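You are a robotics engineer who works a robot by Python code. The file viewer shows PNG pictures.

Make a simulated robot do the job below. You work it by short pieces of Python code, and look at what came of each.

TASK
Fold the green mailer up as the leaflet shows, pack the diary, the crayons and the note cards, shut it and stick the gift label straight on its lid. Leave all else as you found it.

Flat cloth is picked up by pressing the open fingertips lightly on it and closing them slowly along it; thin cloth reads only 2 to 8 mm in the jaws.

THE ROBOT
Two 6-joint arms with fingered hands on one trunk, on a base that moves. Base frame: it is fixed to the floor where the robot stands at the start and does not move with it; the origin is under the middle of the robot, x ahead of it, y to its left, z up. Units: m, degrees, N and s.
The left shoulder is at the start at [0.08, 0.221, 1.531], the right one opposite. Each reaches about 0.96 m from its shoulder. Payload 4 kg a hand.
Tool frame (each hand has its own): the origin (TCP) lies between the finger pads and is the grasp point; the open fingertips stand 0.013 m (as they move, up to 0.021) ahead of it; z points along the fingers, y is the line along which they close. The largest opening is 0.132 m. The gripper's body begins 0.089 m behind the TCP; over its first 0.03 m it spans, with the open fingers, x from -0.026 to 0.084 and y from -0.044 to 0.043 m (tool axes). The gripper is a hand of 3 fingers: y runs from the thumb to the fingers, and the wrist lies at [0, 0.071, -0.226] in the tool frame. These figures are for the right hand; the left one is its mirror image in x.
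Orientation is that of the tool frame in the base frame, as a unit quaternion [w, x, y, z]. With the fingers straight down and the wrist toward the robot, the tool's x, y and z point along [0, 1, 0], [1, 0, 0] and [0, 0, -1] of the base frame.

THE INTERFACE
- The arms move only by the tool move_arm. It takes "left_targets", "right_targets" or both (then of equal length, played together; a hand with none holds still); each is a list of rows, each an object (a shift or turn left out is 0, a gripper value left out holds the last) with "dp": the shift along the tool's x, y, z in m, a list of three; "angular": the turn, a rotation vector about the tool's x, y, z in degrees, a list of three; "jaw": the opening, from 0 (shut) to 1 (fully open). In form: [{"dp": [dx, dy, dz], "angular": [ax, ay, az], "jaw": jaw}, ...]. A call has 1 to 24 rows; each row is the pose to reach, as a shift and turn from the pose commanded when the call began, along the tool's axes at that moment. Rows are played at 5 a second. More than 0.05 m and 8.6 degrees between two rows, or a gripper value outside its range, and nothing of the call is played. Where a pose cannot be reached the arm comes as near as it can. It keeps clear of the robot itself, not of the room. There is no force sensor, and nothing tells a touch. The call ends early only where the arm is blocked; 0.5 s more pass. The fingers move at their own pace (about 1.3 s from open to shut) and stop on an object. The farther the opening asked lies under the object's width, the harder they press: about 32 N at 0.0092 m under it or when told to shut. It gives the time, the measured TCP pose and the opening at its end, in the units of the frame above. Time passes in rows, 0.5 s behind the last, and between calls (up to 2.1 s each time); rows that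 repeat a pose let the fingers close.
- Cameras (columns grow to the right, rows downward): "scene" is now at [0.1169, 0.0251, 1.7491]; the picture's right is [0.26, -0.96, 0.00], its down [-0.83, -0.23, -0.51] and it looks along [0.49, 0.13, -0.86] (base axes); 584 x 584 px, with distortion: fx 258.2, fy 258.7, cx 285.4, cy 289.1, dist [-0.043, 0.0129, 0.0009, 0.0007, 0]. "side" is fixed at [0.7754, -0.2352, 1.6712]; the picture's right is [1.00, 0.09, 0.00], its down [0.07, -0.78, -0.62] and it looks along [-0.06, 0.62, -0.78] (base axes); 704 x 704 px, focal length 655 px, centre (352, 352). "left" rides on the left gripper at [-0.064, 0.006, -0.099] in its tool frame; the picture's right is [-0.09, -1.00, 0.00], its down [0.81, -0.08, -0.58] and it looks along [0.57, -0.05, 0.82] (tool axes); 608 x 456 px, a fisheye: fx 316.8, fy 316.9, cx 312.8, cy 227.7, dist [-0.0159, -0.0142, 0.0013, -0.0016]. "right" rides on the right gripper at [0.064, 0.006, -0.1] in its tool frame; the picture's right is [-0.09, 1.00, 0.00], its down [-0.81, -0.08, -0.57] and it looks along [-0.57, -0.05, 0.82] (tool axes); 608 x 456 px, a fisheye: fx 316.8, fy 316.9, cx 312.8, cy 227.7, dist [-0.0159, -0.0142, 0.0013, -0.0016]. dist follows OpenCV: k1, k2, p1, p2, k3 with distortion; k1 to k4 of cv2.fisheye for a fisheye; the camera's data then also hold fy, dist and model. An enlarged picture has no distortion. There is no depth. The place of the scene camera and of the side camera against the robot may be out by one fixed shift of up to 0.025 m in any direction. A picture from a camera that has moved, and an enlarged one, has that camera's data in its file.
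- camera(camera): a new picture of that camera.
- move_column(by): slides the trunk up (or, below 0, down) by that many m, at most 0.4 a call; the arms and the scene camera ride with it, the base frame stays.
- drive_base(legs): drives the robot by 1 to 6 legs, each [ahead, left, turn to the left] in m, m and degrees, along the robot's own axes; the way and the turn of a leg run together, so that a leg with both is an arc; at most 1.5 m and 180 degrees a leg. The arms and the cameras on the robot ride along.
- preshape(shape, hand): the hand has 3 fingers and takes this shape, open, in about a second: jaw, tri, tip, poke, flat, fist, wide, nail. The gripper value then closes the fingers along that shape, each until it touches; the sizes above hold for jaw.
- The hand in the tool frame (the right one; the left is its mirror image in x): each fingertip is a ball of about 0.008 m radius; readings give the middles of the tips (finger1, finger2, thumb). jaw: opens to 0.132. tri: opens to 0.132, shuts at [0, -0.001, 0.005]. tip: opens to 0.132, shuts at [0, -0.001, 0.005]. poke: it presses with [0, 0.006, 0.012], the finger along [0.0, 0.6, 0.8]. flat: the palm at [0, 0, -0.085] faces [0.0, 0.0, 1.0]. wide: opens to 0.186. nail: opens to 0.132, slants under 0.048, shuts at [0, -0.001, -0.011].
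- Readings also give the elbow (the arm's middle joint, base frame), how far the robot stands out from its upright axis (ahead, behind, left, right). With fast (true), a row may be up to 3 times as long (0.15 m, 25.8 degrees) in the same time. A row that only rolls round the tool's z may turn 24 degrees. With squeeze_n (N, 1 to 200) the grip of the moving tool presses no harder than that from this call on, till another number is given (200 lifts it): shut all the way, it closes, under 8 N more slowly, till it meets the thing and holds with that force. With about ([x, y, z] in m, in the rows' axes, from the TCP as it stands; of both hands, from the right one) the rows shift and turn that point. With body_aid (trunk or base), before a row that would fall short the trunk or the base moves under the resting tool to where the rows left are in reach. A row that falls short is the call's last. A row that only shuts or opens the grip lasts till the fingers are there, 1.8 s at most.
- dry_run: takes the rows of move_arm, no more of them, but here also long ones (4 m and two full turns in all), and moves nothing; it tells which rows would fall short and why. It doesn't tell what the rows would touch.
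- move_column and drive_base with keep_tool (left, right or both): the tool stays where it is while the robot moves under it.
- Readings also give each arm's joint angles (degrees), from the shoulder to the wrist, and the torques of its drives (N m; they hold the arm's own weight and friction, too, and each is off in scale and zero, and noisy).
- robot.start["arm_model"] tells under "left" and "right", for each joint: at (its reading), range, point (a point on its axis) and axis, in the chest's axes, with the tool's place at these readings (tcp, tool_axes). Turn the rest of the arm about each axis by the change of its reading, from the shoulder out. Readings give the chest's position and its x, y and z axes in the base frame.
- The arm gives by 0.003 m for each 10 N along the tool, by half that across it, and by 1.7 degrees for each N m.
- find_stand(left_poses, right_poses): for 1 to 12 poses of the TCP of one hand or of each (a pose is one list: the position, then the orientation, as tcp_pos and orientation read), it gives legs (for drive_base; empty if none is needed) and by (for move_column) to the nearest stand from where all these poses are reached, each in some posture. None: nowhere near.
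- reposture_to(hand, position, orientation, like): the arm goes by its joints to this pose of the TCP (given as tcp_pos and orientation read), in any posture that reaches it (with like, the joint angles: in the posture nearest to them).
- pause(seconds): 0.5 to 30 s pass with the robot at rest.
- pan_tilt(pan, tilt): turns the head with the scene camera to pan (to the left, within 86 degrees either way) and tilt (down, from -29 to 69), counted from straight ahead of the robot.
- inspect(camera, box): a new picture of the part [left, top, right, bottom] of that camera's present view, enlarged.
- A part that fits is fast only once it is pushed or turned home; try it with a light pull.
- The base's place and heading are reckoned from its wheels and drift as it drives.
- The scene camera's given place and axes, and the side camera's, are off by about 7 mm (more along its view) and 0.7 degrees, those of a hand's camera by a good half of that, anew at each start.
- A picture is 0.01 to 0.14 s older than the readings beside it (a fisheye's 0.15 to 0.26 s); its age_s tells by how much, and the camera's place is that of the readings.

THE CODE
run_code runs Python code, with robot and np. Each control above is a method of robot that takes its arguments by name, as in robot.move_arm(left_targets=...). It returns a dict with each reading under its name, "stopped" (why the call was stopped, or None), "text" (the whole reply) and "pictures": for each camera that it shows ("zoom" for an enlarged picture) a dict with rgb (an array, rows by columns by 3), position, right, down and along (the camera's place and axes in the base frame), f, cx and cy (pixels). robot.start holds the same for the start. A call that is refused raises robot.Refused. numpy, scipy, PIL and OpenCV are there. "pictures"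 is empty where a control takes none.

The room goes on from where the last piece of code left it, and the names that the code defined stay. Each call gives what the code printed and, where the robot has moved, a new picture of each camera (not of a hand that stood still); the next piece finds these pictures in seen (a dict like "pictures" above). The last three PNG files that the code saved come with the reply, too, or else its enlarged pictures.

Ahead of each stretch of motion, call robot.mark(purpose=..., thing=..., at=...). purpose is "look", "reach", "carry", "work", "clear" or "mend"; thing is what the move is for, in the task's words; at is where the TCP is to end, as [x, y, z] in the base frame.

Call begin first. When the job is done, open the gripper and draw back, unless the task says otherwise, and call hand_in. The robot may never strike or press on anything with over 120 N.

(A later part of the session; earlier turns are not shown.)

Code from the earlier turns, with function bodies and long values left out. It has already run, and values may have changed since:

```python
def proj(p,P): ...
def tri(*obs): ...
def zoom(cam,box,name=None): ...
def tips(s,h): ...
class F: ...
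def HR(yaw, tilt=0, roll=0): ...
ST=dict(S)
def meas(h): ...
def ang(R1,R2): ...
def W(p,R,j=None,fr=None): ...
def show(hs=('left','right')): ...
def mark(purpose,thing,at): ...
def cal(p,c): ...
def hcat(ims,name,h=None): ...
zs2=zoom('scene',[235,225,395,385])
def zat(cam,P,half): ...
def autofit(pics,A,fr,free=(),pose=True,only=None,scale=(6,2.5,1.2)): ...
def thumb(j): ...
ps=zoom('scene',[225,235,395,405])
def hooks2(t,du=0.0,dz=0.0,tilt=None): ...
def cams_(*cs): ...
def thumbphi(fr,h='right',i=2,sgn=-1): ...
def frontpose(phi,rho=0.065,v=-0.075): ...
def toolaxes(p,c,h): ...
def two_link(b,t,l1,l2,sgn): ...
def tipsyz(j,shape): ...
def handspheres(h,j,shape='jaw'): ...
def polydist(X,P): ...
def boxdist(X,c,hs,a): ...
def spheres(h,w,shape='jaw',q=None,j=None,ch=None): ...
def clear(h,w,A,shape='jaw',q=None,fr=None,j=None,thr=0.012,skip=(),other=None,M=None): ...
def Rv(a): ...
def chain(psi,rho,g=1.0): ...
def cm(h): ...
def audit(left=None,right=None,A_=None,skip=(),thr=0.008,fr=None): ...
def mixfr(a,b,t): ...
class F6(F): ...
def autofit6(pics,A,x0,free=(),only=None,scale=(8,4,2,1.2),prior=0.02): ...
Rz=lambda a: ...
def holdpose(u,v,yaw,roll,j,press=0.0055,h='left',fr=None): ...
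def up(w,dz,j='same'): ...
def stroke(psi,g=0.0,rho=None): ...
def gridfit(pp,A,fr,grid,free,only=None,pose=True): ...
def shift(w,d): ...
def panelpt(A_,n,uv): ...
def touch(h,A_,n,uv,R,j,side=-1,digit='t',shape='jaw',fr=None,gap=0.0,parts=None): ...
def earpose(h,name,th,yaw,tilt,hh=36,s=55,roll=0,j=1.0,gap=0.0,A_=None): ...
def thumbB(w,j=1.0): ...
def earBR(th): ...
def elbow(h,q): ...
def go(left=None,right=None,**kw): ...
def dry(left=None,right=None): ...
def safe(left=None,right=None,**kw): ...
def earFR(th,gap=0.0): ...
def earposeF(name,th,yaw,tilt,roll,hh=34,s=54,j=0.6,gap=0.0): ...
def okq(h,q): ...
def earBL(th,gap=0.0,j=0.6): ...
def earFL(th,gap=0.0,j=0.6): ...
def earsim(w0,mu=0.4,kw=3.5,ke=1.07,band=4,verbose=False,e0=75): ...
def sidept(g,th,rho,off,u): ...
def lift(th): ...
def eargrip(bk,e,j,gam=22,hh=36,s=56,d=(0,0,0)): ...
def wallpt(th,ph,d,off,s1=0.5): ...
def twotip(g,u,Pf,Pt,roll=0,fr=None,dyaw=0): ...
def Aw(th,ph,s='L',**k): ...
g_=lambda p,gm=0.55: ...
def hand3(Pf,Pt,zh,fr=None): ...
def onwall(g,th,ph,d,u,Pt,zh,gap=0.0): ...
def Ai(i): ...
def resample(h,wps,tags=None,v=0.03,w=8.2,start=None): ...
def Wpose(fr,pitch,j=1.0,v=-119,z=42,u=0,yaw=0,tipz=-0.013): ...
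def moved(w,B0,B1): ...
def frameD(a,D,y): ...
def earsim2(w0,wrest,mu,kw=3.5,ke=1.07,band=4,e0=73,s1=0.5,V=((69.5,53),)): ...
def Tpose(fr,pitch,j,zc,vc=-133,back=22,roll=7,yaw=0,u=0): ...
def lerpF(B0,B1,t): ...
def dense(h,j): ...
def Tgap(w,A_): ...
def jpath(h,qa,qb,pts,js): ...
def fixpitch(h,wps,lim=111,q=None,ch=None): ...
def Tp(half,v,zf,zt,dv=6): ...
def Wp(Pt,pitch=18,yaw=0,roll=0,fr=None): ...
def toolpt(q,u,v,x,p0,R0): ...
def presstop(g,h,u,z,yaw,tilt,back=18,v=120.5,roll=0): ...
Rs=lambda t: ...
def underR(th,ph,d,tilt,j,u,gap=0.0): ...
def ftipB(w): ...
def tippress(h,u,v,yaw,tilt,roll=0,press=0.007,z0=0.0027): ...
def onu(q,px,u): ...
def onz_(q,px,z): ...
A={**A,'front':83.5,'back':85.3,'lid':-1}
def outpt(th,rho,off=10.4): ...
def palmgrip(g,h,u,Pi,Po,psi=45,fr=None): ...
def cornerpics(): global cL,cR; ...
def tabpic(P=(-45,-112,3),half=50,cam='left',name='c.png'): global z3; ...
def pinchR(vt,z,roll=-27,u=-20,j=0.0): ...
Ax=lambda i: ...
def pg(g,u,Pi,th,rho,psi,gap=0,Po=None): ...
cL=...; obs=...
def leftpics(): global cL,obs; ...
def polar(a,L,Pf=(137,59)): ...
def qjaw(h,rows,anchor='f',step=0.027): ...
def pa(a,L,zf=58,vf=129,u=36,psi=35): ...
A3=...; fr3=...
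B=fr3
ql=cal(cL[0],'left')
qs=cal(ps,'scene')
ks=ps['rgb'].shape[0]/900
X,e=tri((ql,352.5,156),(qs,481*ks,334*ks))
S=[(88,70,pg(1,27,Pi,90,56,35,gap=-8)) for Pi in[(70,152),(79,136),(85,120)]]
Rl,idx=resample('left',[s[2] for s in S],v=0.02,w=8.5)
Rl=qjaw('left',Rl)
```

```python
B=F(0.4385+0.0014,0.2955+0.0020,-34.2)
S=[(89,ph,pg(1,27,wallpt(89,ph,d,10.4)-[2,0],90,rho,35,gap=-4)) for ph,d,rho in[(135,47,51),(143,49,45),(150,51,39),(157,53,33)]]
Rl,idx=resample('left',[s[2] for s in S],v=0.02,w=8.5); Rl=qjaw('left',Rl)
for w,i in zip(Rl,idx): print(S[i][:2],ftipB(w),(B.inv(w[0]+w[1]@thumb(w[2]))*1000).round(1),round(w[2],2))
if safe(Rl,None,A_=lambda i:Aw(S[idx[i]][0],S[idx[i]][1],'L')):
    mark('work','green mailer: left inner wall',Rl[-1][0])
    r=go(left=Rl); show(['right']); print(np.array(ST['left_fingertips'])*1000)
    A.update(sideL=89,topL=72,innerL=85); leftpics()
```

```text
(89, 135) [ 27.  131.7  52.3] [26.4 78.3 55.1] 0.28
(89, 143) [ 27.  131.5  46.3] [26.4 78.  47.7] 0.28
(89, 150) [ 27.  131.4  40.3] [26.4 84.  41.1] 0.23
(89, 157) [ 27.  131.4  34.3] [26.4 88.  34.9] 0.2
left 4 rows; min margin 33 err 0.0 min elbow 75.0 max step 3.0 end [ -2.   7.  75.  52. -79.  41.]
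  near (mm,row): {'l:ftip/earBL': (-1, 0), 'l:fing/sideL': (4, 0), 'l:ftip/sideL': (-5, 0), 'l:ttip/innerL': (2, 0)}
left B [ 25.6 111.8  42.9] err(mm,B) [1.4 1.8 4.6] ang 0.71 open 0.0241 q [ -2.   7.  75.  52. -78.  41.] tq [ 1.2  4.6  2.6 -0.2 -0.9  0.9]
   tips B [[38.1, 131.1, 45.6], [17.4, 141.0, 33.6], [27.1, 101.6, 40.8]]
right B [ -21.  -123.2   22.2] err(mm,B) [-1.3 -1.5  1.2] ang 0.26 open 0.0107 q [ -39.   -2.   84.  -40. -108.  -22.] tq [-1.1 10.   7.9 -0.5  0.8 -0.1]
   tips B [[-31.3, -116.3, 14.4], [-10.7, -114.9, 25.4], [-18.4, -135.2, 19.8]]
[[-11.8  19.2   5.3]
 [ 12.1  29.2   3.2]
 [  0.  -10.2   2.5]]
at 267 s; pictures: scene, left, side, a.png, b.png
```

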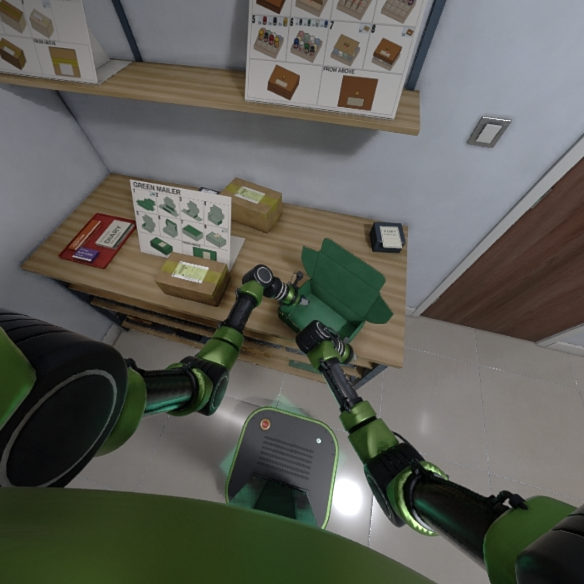

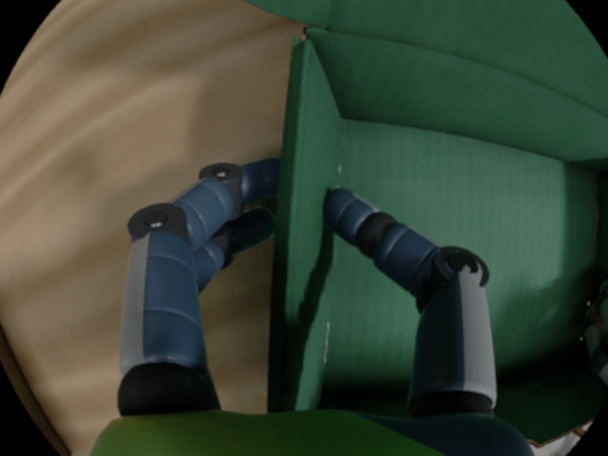

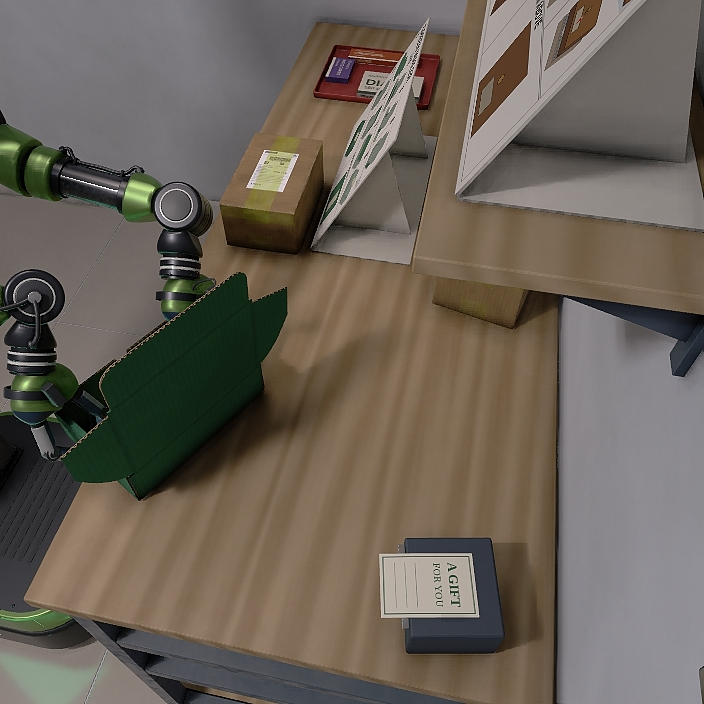

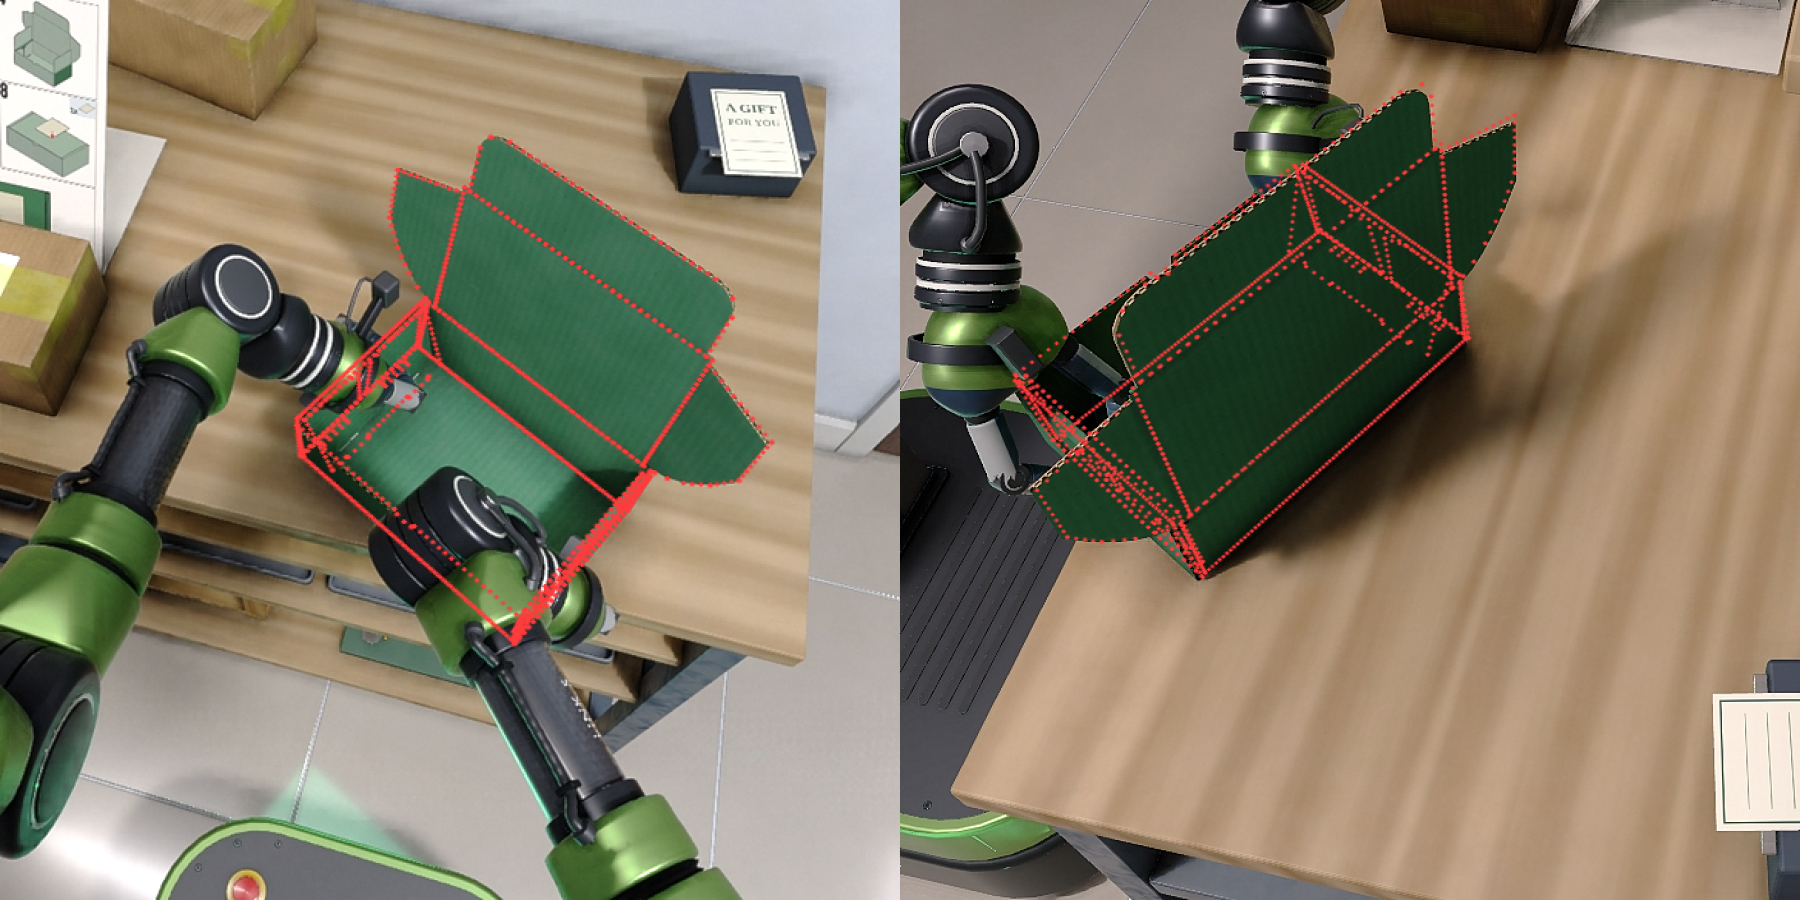

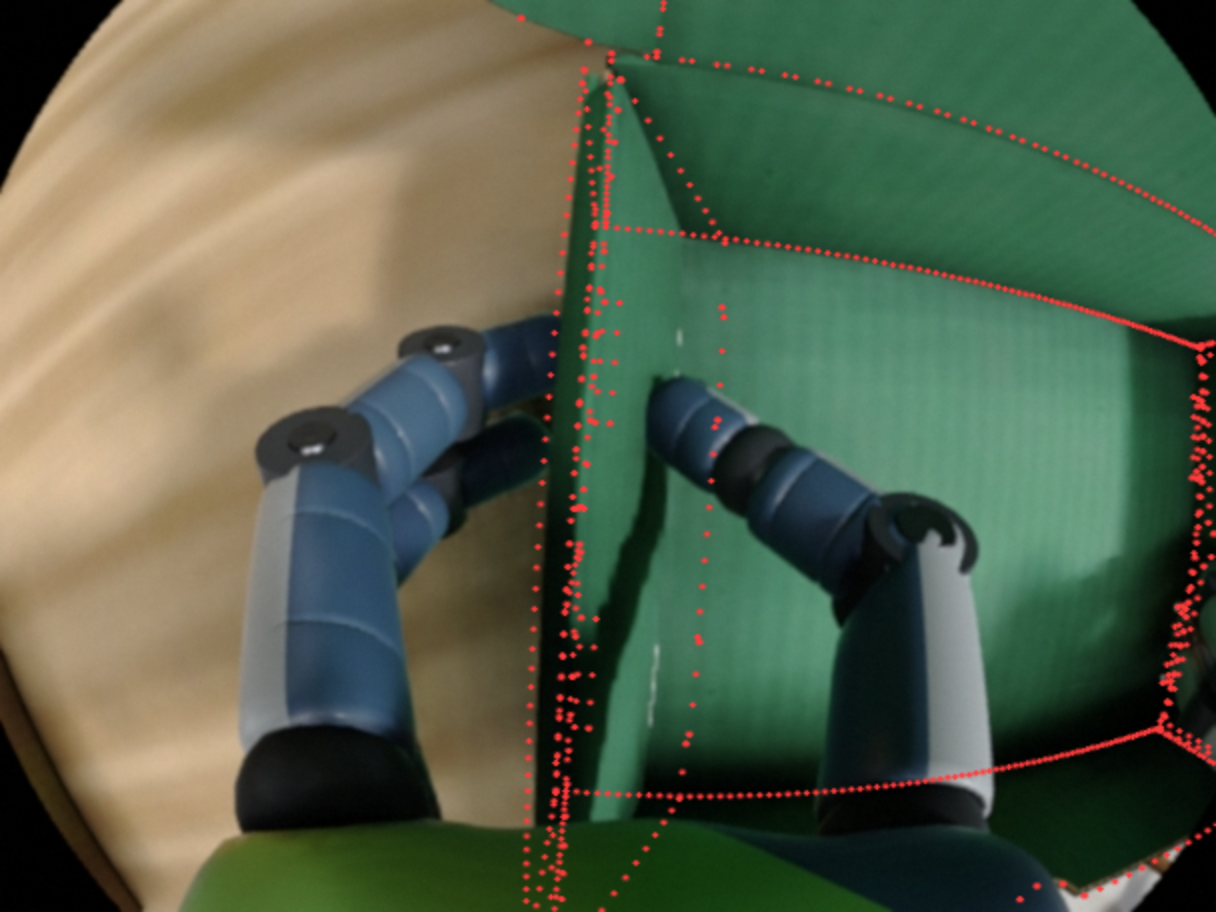

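```python
def pinchL(vt,z,psi=35,u=27,j=0.0,tilt=0):
    R=HR(90,tilt,-psi); return W(np.array([u,vt,z])/1000-R@np.array([0,0,0.0045]),R,j)
print(ang(pinchL(120,20)[1],cm('left')[1]))
rows=[pinchL(113,33,j=0.12),pinchL(116,28,j=0.05),pinchL(119,23),pinchL(121,20)]
if safe(left=rows,A_=Aw(90,172,'L')):
    mark('work','green mailer: left inner wall',rows[-1][0])
    r=go(left=rows,squeeze_n=12); show(['right']); print(np.array(ST['left_fingertips'])*1000)
    A.update(sideL=90,topL=75,innerL=105); leftpics()
```

```text
0.29757043457183585
left 4 rows; min margin 36 err 0.0 min elbow 70.0 max step 2.0 end [ -0.   9.  70.  52. -78.  37.]
  near (mm,row): {'l:fing/earBL': (4, 2), 'l:ftip/earBL': (-5, 1), 'l:fing/sideL': (1, 2), 'l:ftip/sideL': (-8, 1), 'l:ttip/innerL': (-10, 3), 'l:ftip/innerL': (5, 0), 'l:thumb/innerL': (-2, 3), 'l:ftip/base': (2, 3), 'l:ttip/earBL': (1, 3), 'l:ttip/sideL': (4, 3), 'l:ftip/table': (5, 3), 'l:palm/sideL': (8, 3), 'l:palm/innerL': (7, 3)}
left B [ 24.2 119.5  25.5] err(mm,B) [-0.2 -1.5  1.8] ang 0.21 open 0.0194 q [ -1.   8.  70.  52. -78.  38.] tq [ 4.9  7.6  4.  -0.7 -0.1  0.6]
   tips B [[35.9, 132.1, 29.6], [16.2, 148.7, 15.9], [24.9, 110.2, 23.8]]
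right B [ -21.2 -121.1   22.3] err(mm,B) [-1.5  0.7  1.3] ang 0.14 open 0.0107 q [ -39.   -2.   84.  -40. -108.  -22.] tq [-1.3  8.2  7.6 -0.8  0.1 -0.1]
   tips B [[-31.5, -114.2, 14.5], [-11.0, -112.7, 25.6], [-18.6, -133.1, 19.9]]
[[-11.9  12.6   3.4]
 [ 12.1  29.2   3.2]
 [  0.4  -9.3   1.8]]
at 268 s; pictures: scene, left, side, a.png, b.png
```

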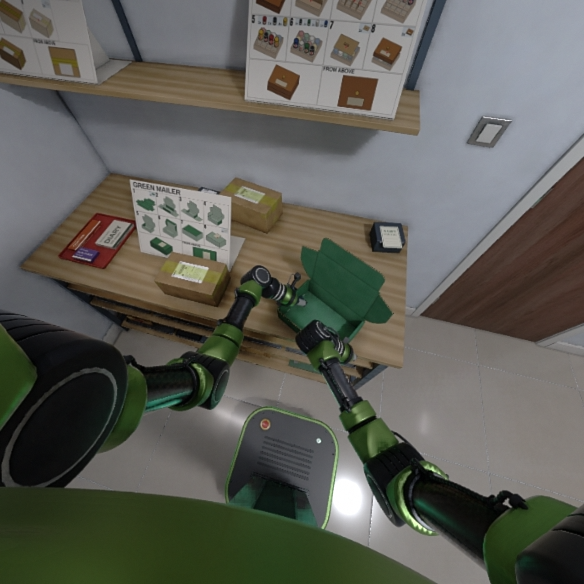

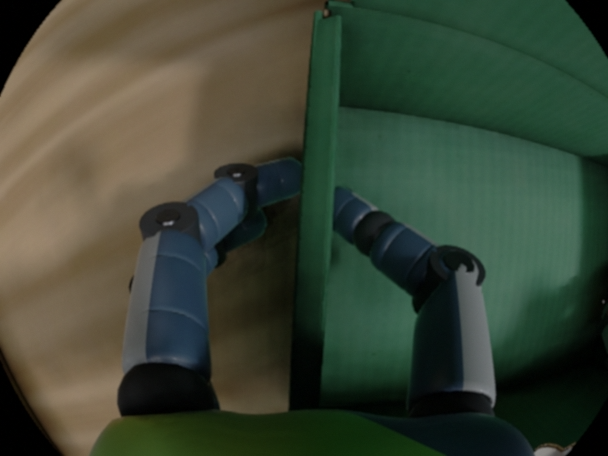

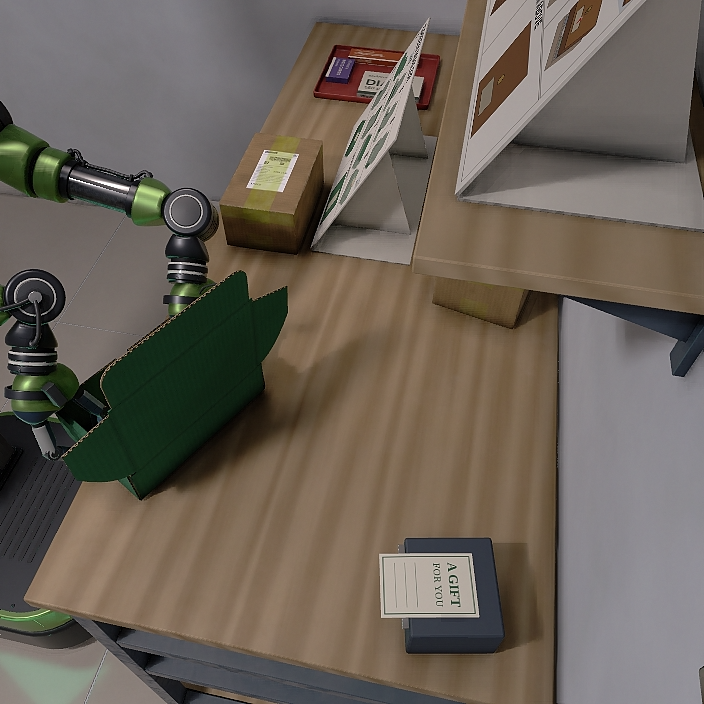

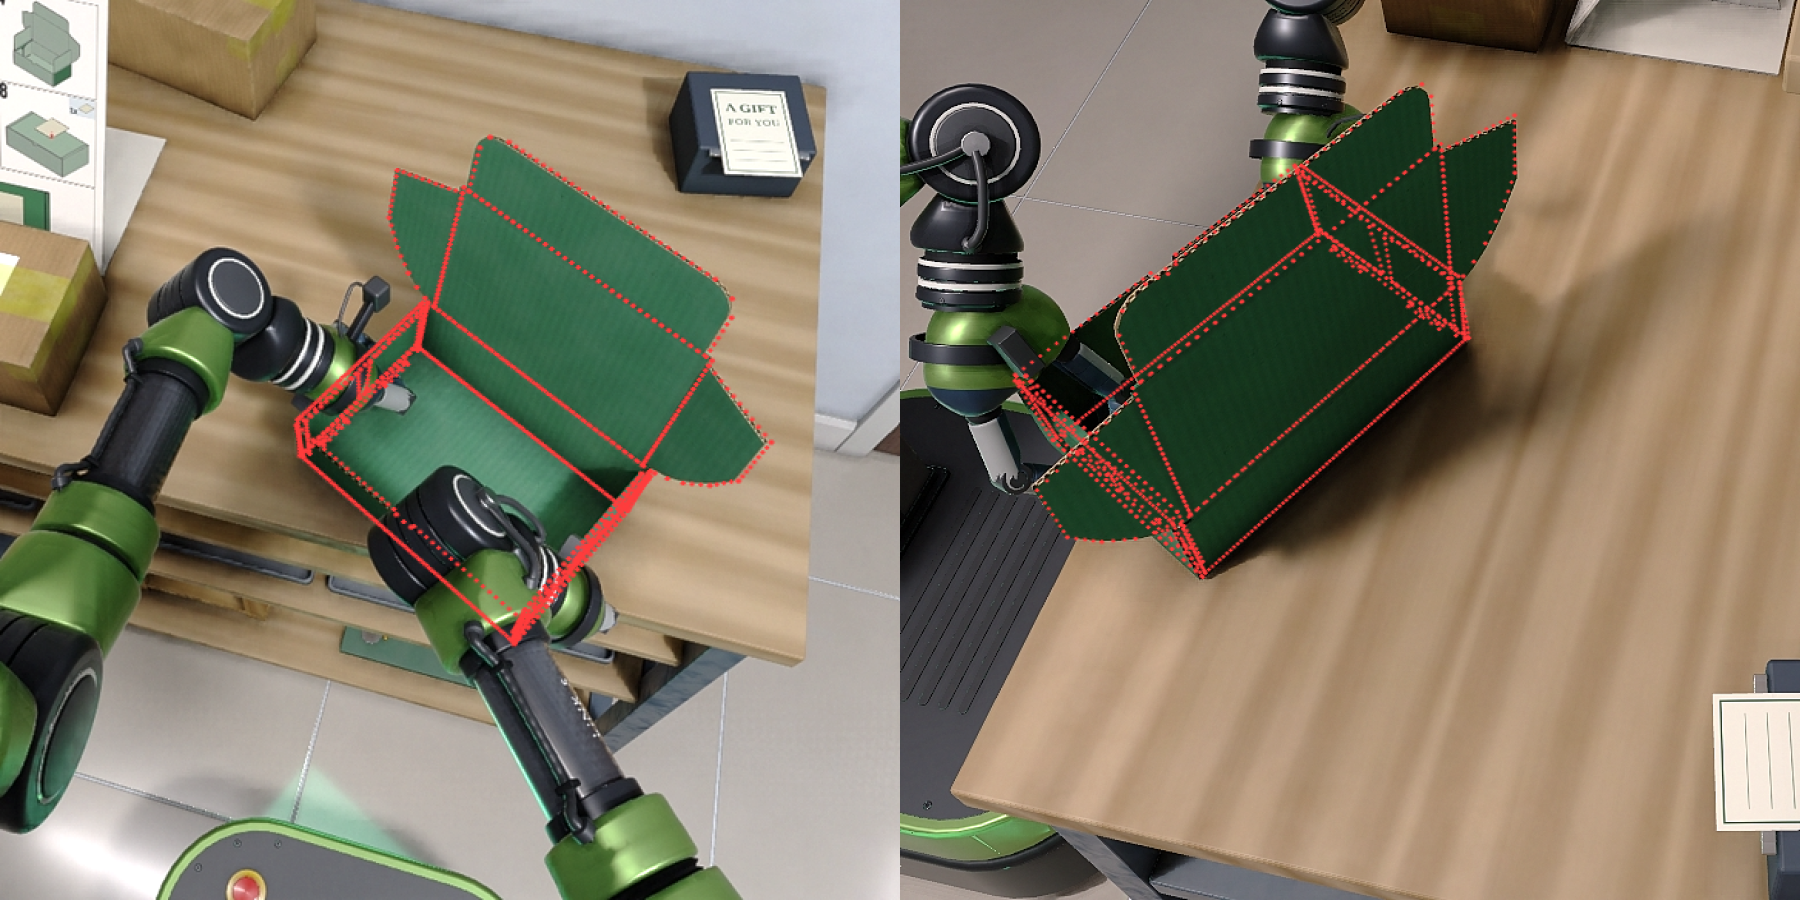

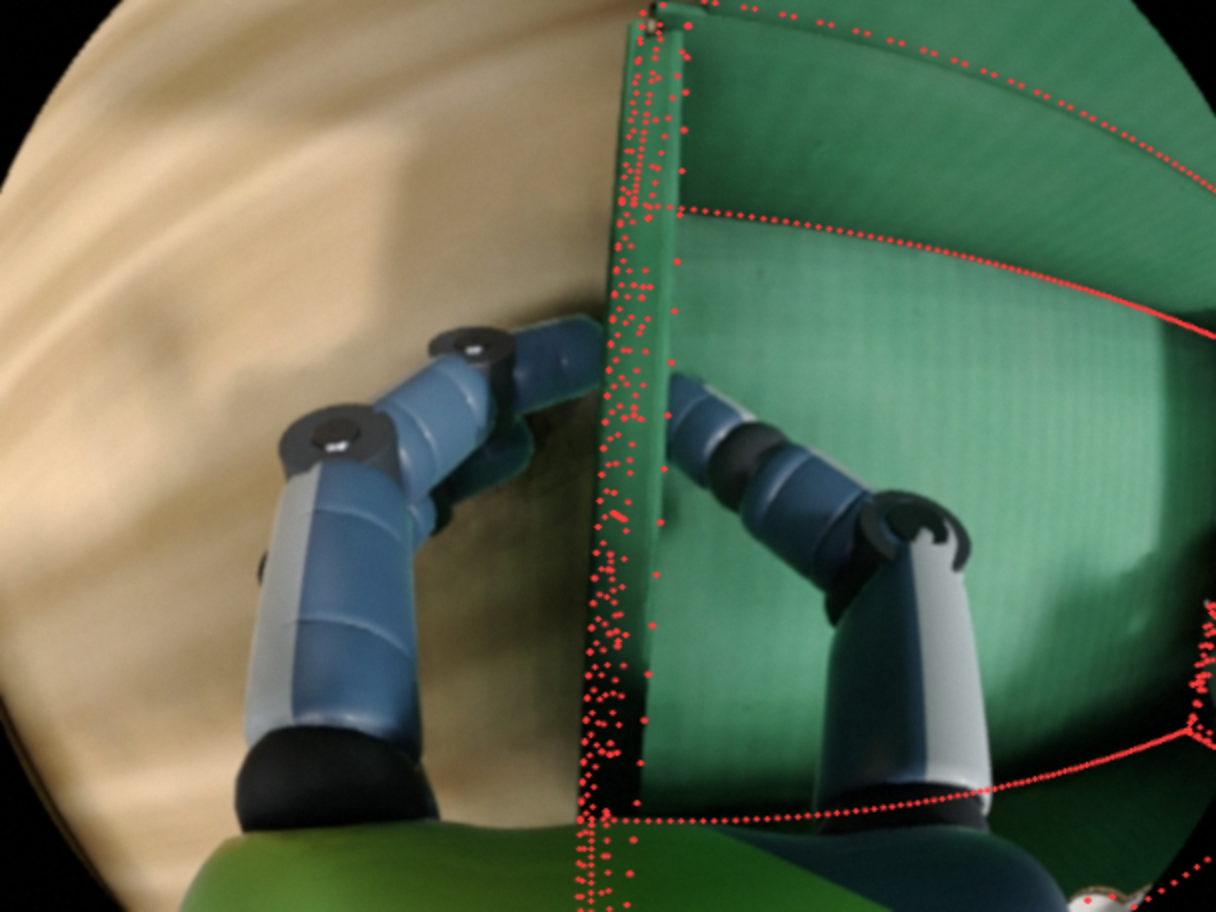

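```python
zs=zat('scene',B.P([-0.02,0.118,0.03]),24); zl=zoom('left',[290,0,370,80]); 
hcat([g_(zs,0.5),g_(zl,0.6)],'a.png',h=900)
```

```text
at 268 s; pictures: a.png
```

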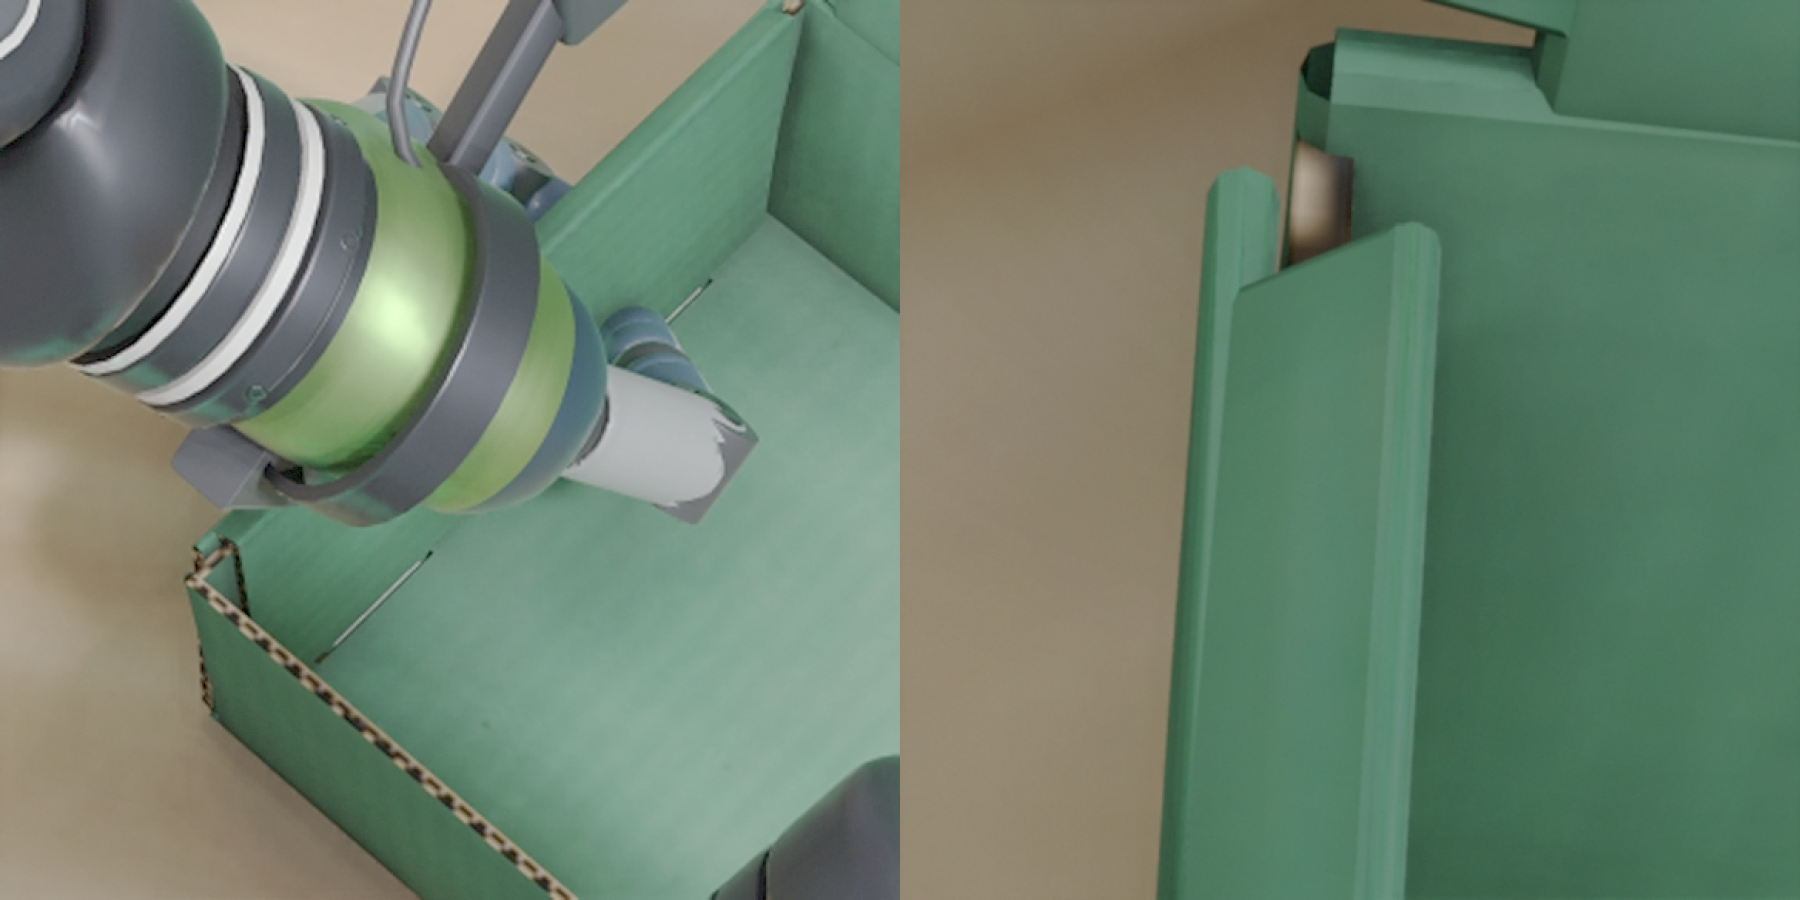

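```python
rows=[pinchL(121,20,38),pinchL(121,19,41),pinchL(121,18,43)]
def leftcheck():
    p,R=meas('left'); Rb=B.R.T@R; print('psi',np.degrees(np.arctan2(Rb[0,2],-Rb[2,2])).round(2),'palm',(B.inv(p+R@np.array([0,0,-0.113]))*1000).round(1))
    zs=zat('scene',B.P([-0.02,0.118,0.03]),24); zl=zat('left',B.P([0.08,0.122,0.077]),40)
    hcat([g_(zs,0.5),g_(zl,0.6)],'a.png',h=900)
if safe(left=rows,A_=A):
    mark('work','green mailer: left wall top',rows[-1][0])
    r=go(left=rows); show(['right']); leftcheck()
```

```text
left 3 rows; min margin 38 err 0.0 min elbow 69.0 max step 4.0 end [  1.   6.  69.  58. -74.  27.]
  near (mm,row): {'l:ftip/base': (-1, 2), 'l:palm/front': (-6, 2), 'l:ttip/earBL': (1, 0), 'l:fing/earBL': (6, 0), 'l:ftip/earBL': (-3, 0), 'l:palm/earFL': (-7, 2), 'l:palm/sideL': (-7, 2), 'l:ttip/sideL': (4, 0), 'l:fing/sideL': (3, 0), 'l:ftip/sideL': (-6, 0), 'l:palm/innerL': (-10, 2), 'l:ttip/innerL': (-3, 0), 'l:thumb/innerL': (5, 0), 'l:ftip/innerL': (0, 0), 'l:ftip/table': (1, 2), 'l:ttip/base': (7, 2)}
left B [ 24.9 120.2  23.6] err(mm,B) [ 1.  -0.8  2.3] ang 0.24 open 0.0198 q [  1.   6.  69.  58. -74.  28.] tq [ 4.3  5.8  2.2 -0.8  0.   0.7]
   tips B [[36.0, 132.8, 29.2], [18.3, 149.4, 13.1], [25.9, 110.9, 22.0]]
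right B [ -21.2 -120.8   22.3] err(mm,B) [-1.5  0.9  1.3] ang 0.14 open 0.0107 q [ -39.   -2.   84.  -40. -108.  -22.] tq [-1.   8.   7.2 -0.8 -0.3 -0.1]
   tips B [[-31.5, -113.9, 14.5], [-10.9, -112.5, 25.6], [-18.6, -132.8, 19.9]]
psi 42.8 palm [-51.8 120.2 106.5]
at 269 s; pictures: scene, left, side, a.png
```

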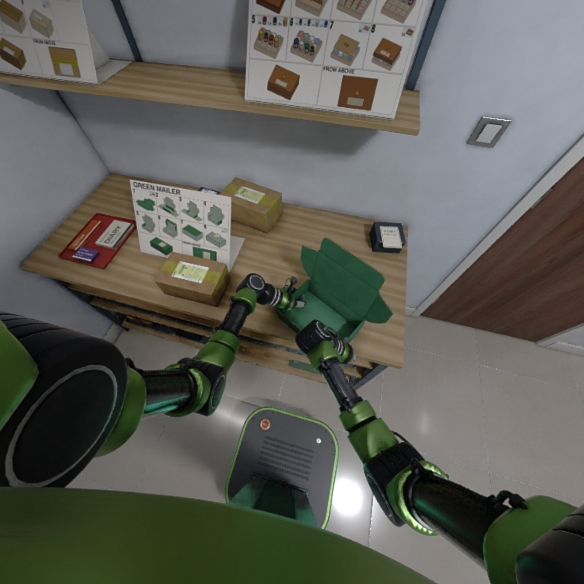

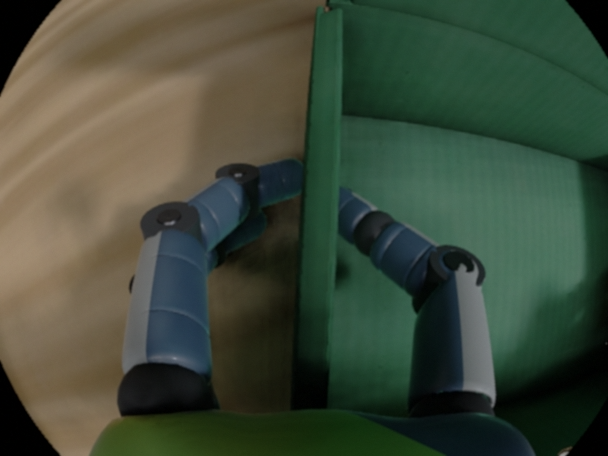

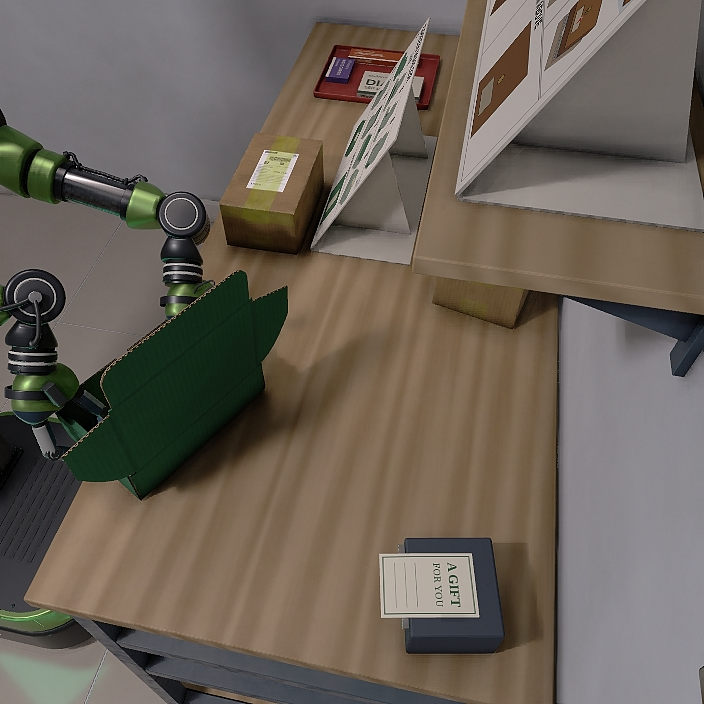

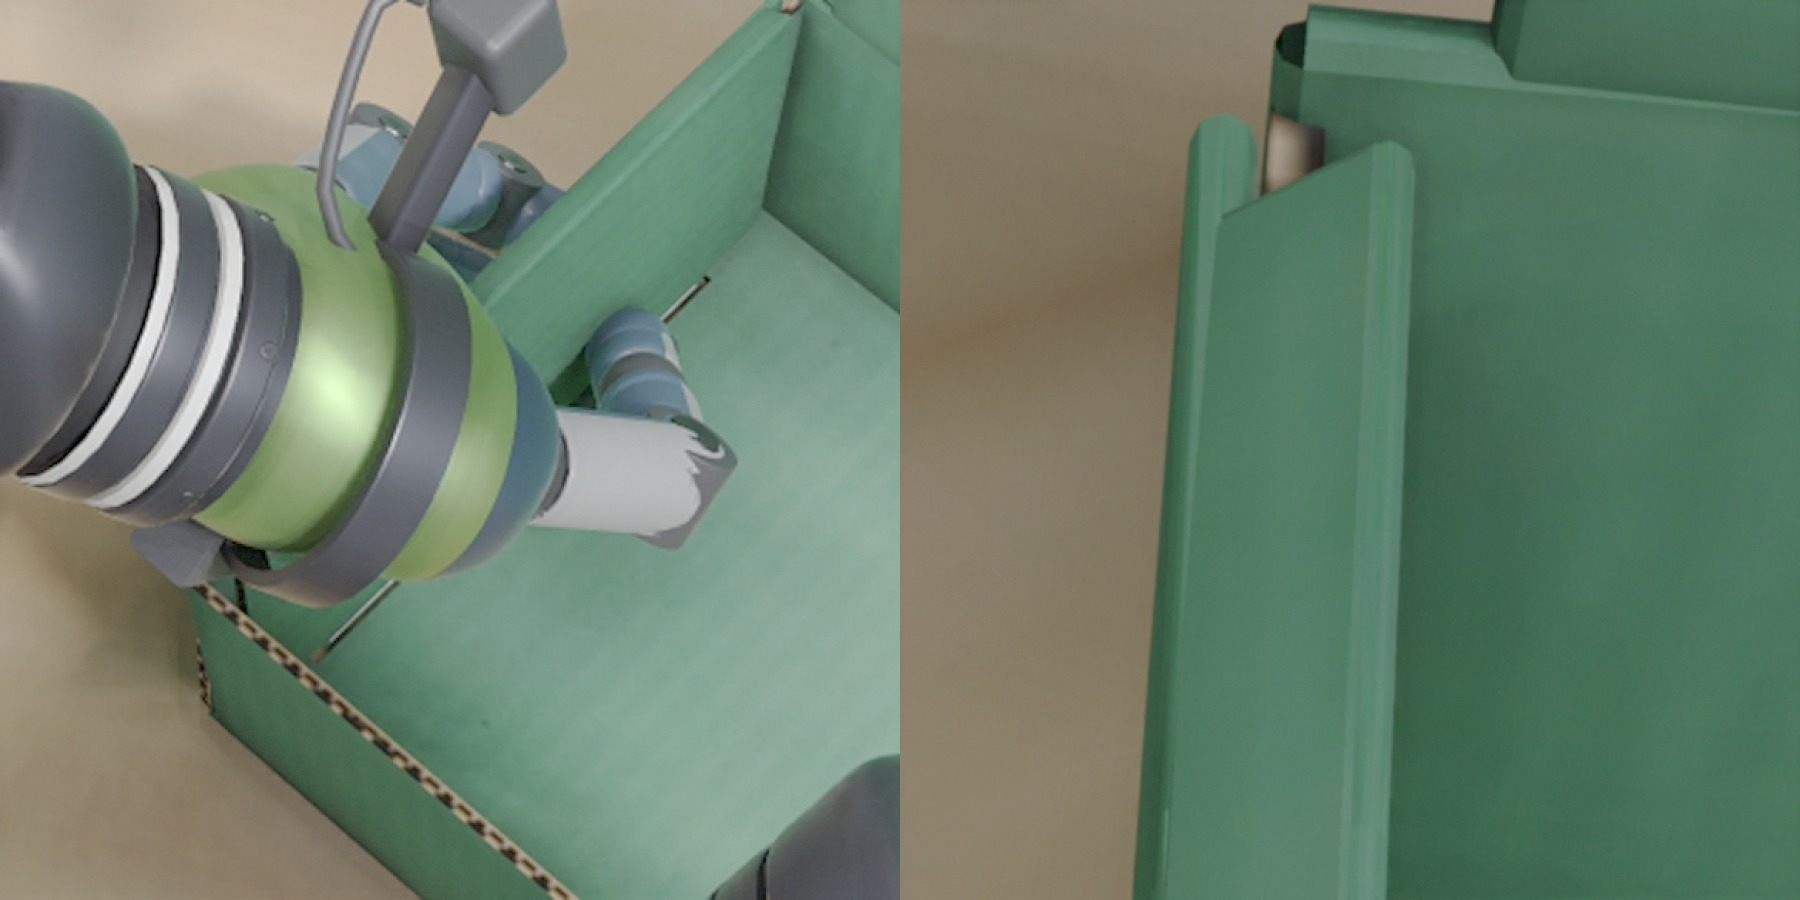

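```python
rows=[pinchL(121,16.5,45),pinchL(121,15,46.5)]
if safe(left=rows,A_=A):
    mark('work','green mailer: left wall top',rows[-1][0])
    r=go(left=rows); show(['right']); leftcheck()
```

```text
left 2 rows; min margin 42 err 0.0 min elbow 67.0 max step 3.0 end [  2.   6.  67.  61. -72.  22.]
  near (mm,row): {'l:ttip/base': (4, 1), 'l:ftip/base': (-4, 1), 'l:palm/front': (-11, 1), 'l:ttip/earBL': (1, 0), 'l:fing/earBL': (6, 0), 'l:ftip/earBL': (-3, 0), 'l:palm/earFL': (-11, 0), 'l:palm/sideL': (-9, 1), 'l:ttip/sideL': (4, 0), 'l:fing/sideL': (3, 0), 'l:ftip/sideL': (-6, 0), 'l:palm/innerL': (-11, 1), 'l:ttip/innerL': (-3, 0), 'l:thumb/innerL': (5, 0), 'l:ftip/innerL': (0, 0), 'l:ttip/table': (6, 1), 'l:fing/table': (5, 1), 'l:ftip/table': (-2, 1), 'l:fing/base': (8, 1)}
left B [ 25.1 120.5  23.8] err(mm,B) [ 1.4 -0.5  5.7] ang 2.48 open 0.0195 q [  1.   6.  69.  59. -74.  26.] tq [ 4.4  2.  -1.8 -1.5  0.2  0.5]
   tips B [[36.3, 132.0, 29.5], [18.7, 149.7, 13.1], [26.1, 111.2, 22.2]]
right B [ -21.1 -120.9   22.3] err(mm,B) [-1.4  0.9  1.3] ang 0.14 open 0.0107 q [ -39.   -2.   84.  -40. -108.  -22.] tq [-0.4  6.9  6.9 -0.8 -0.6 -0.1]
   tips B [[-31.4, -114.0, 14.5], [-10.8, -112.5, 25.6], [-18.5, -132.9, 19.9]]
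psi 44.03 palm [-53.4 120.7 105.1]
at 270 s; pictures: scene, side, a.png
```

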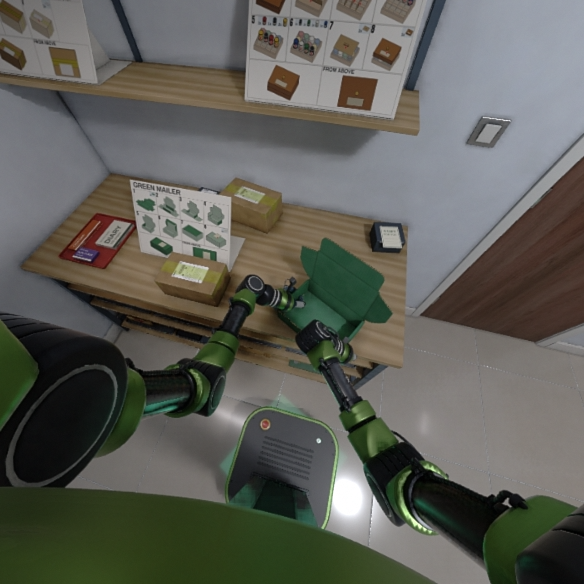

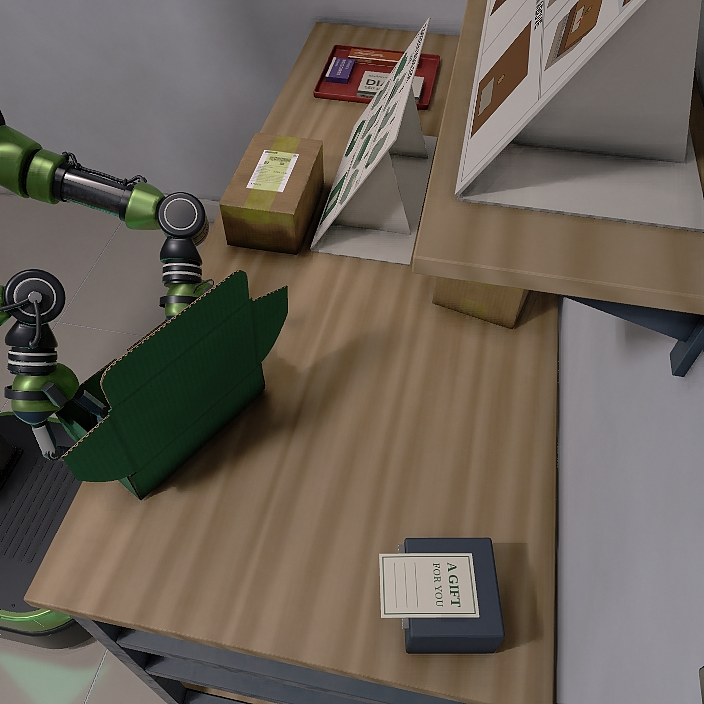

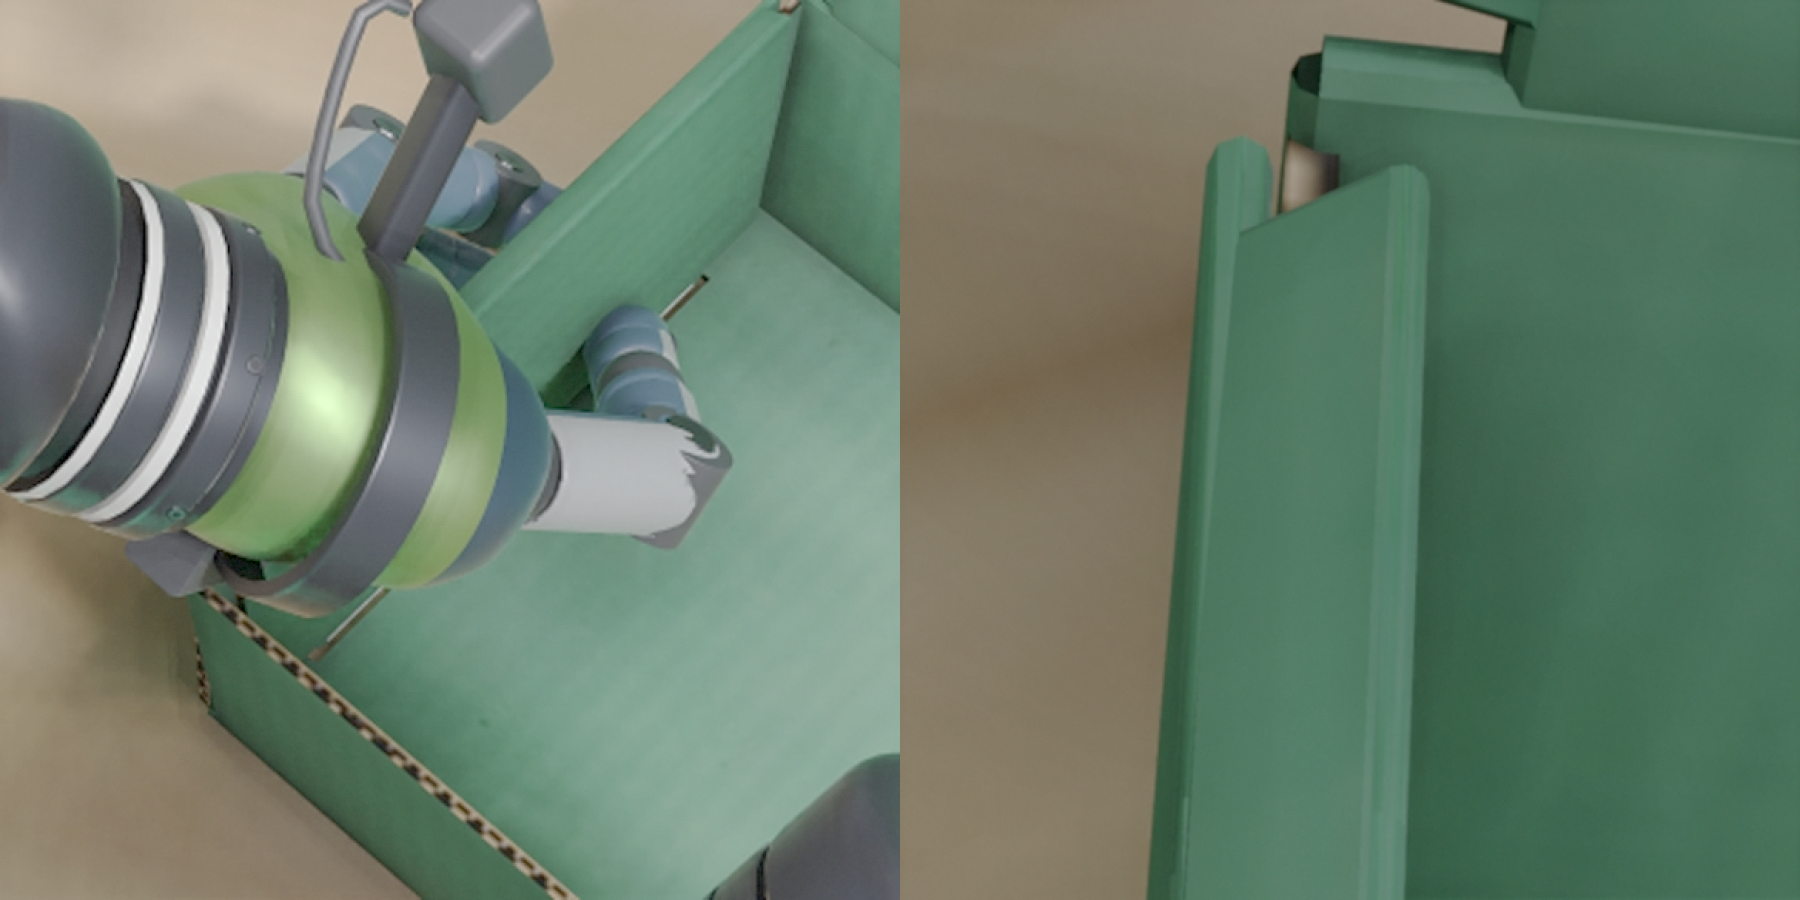

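```python
def tabsL(name='a.png'):
    global zs1,zs2
    zs1=zat('scene',B.P([0.055,0.119,0.003]),5); zs2=zat('scene',B.P([-0.052,0.119,0.003]),5)
    hcat([g_(zs1,0.5),g_(zs2,0.5)],name,h=900)
tabsL(); print((B.inv(cal(zs1,'scene')['position'])*1000).round(), zs1['f'], zs1['rgb'].shape)
```

```text
[-355. -171.  883.] 3884.9 (584, 584, 3)
at 270 s; pictures: a.png
```

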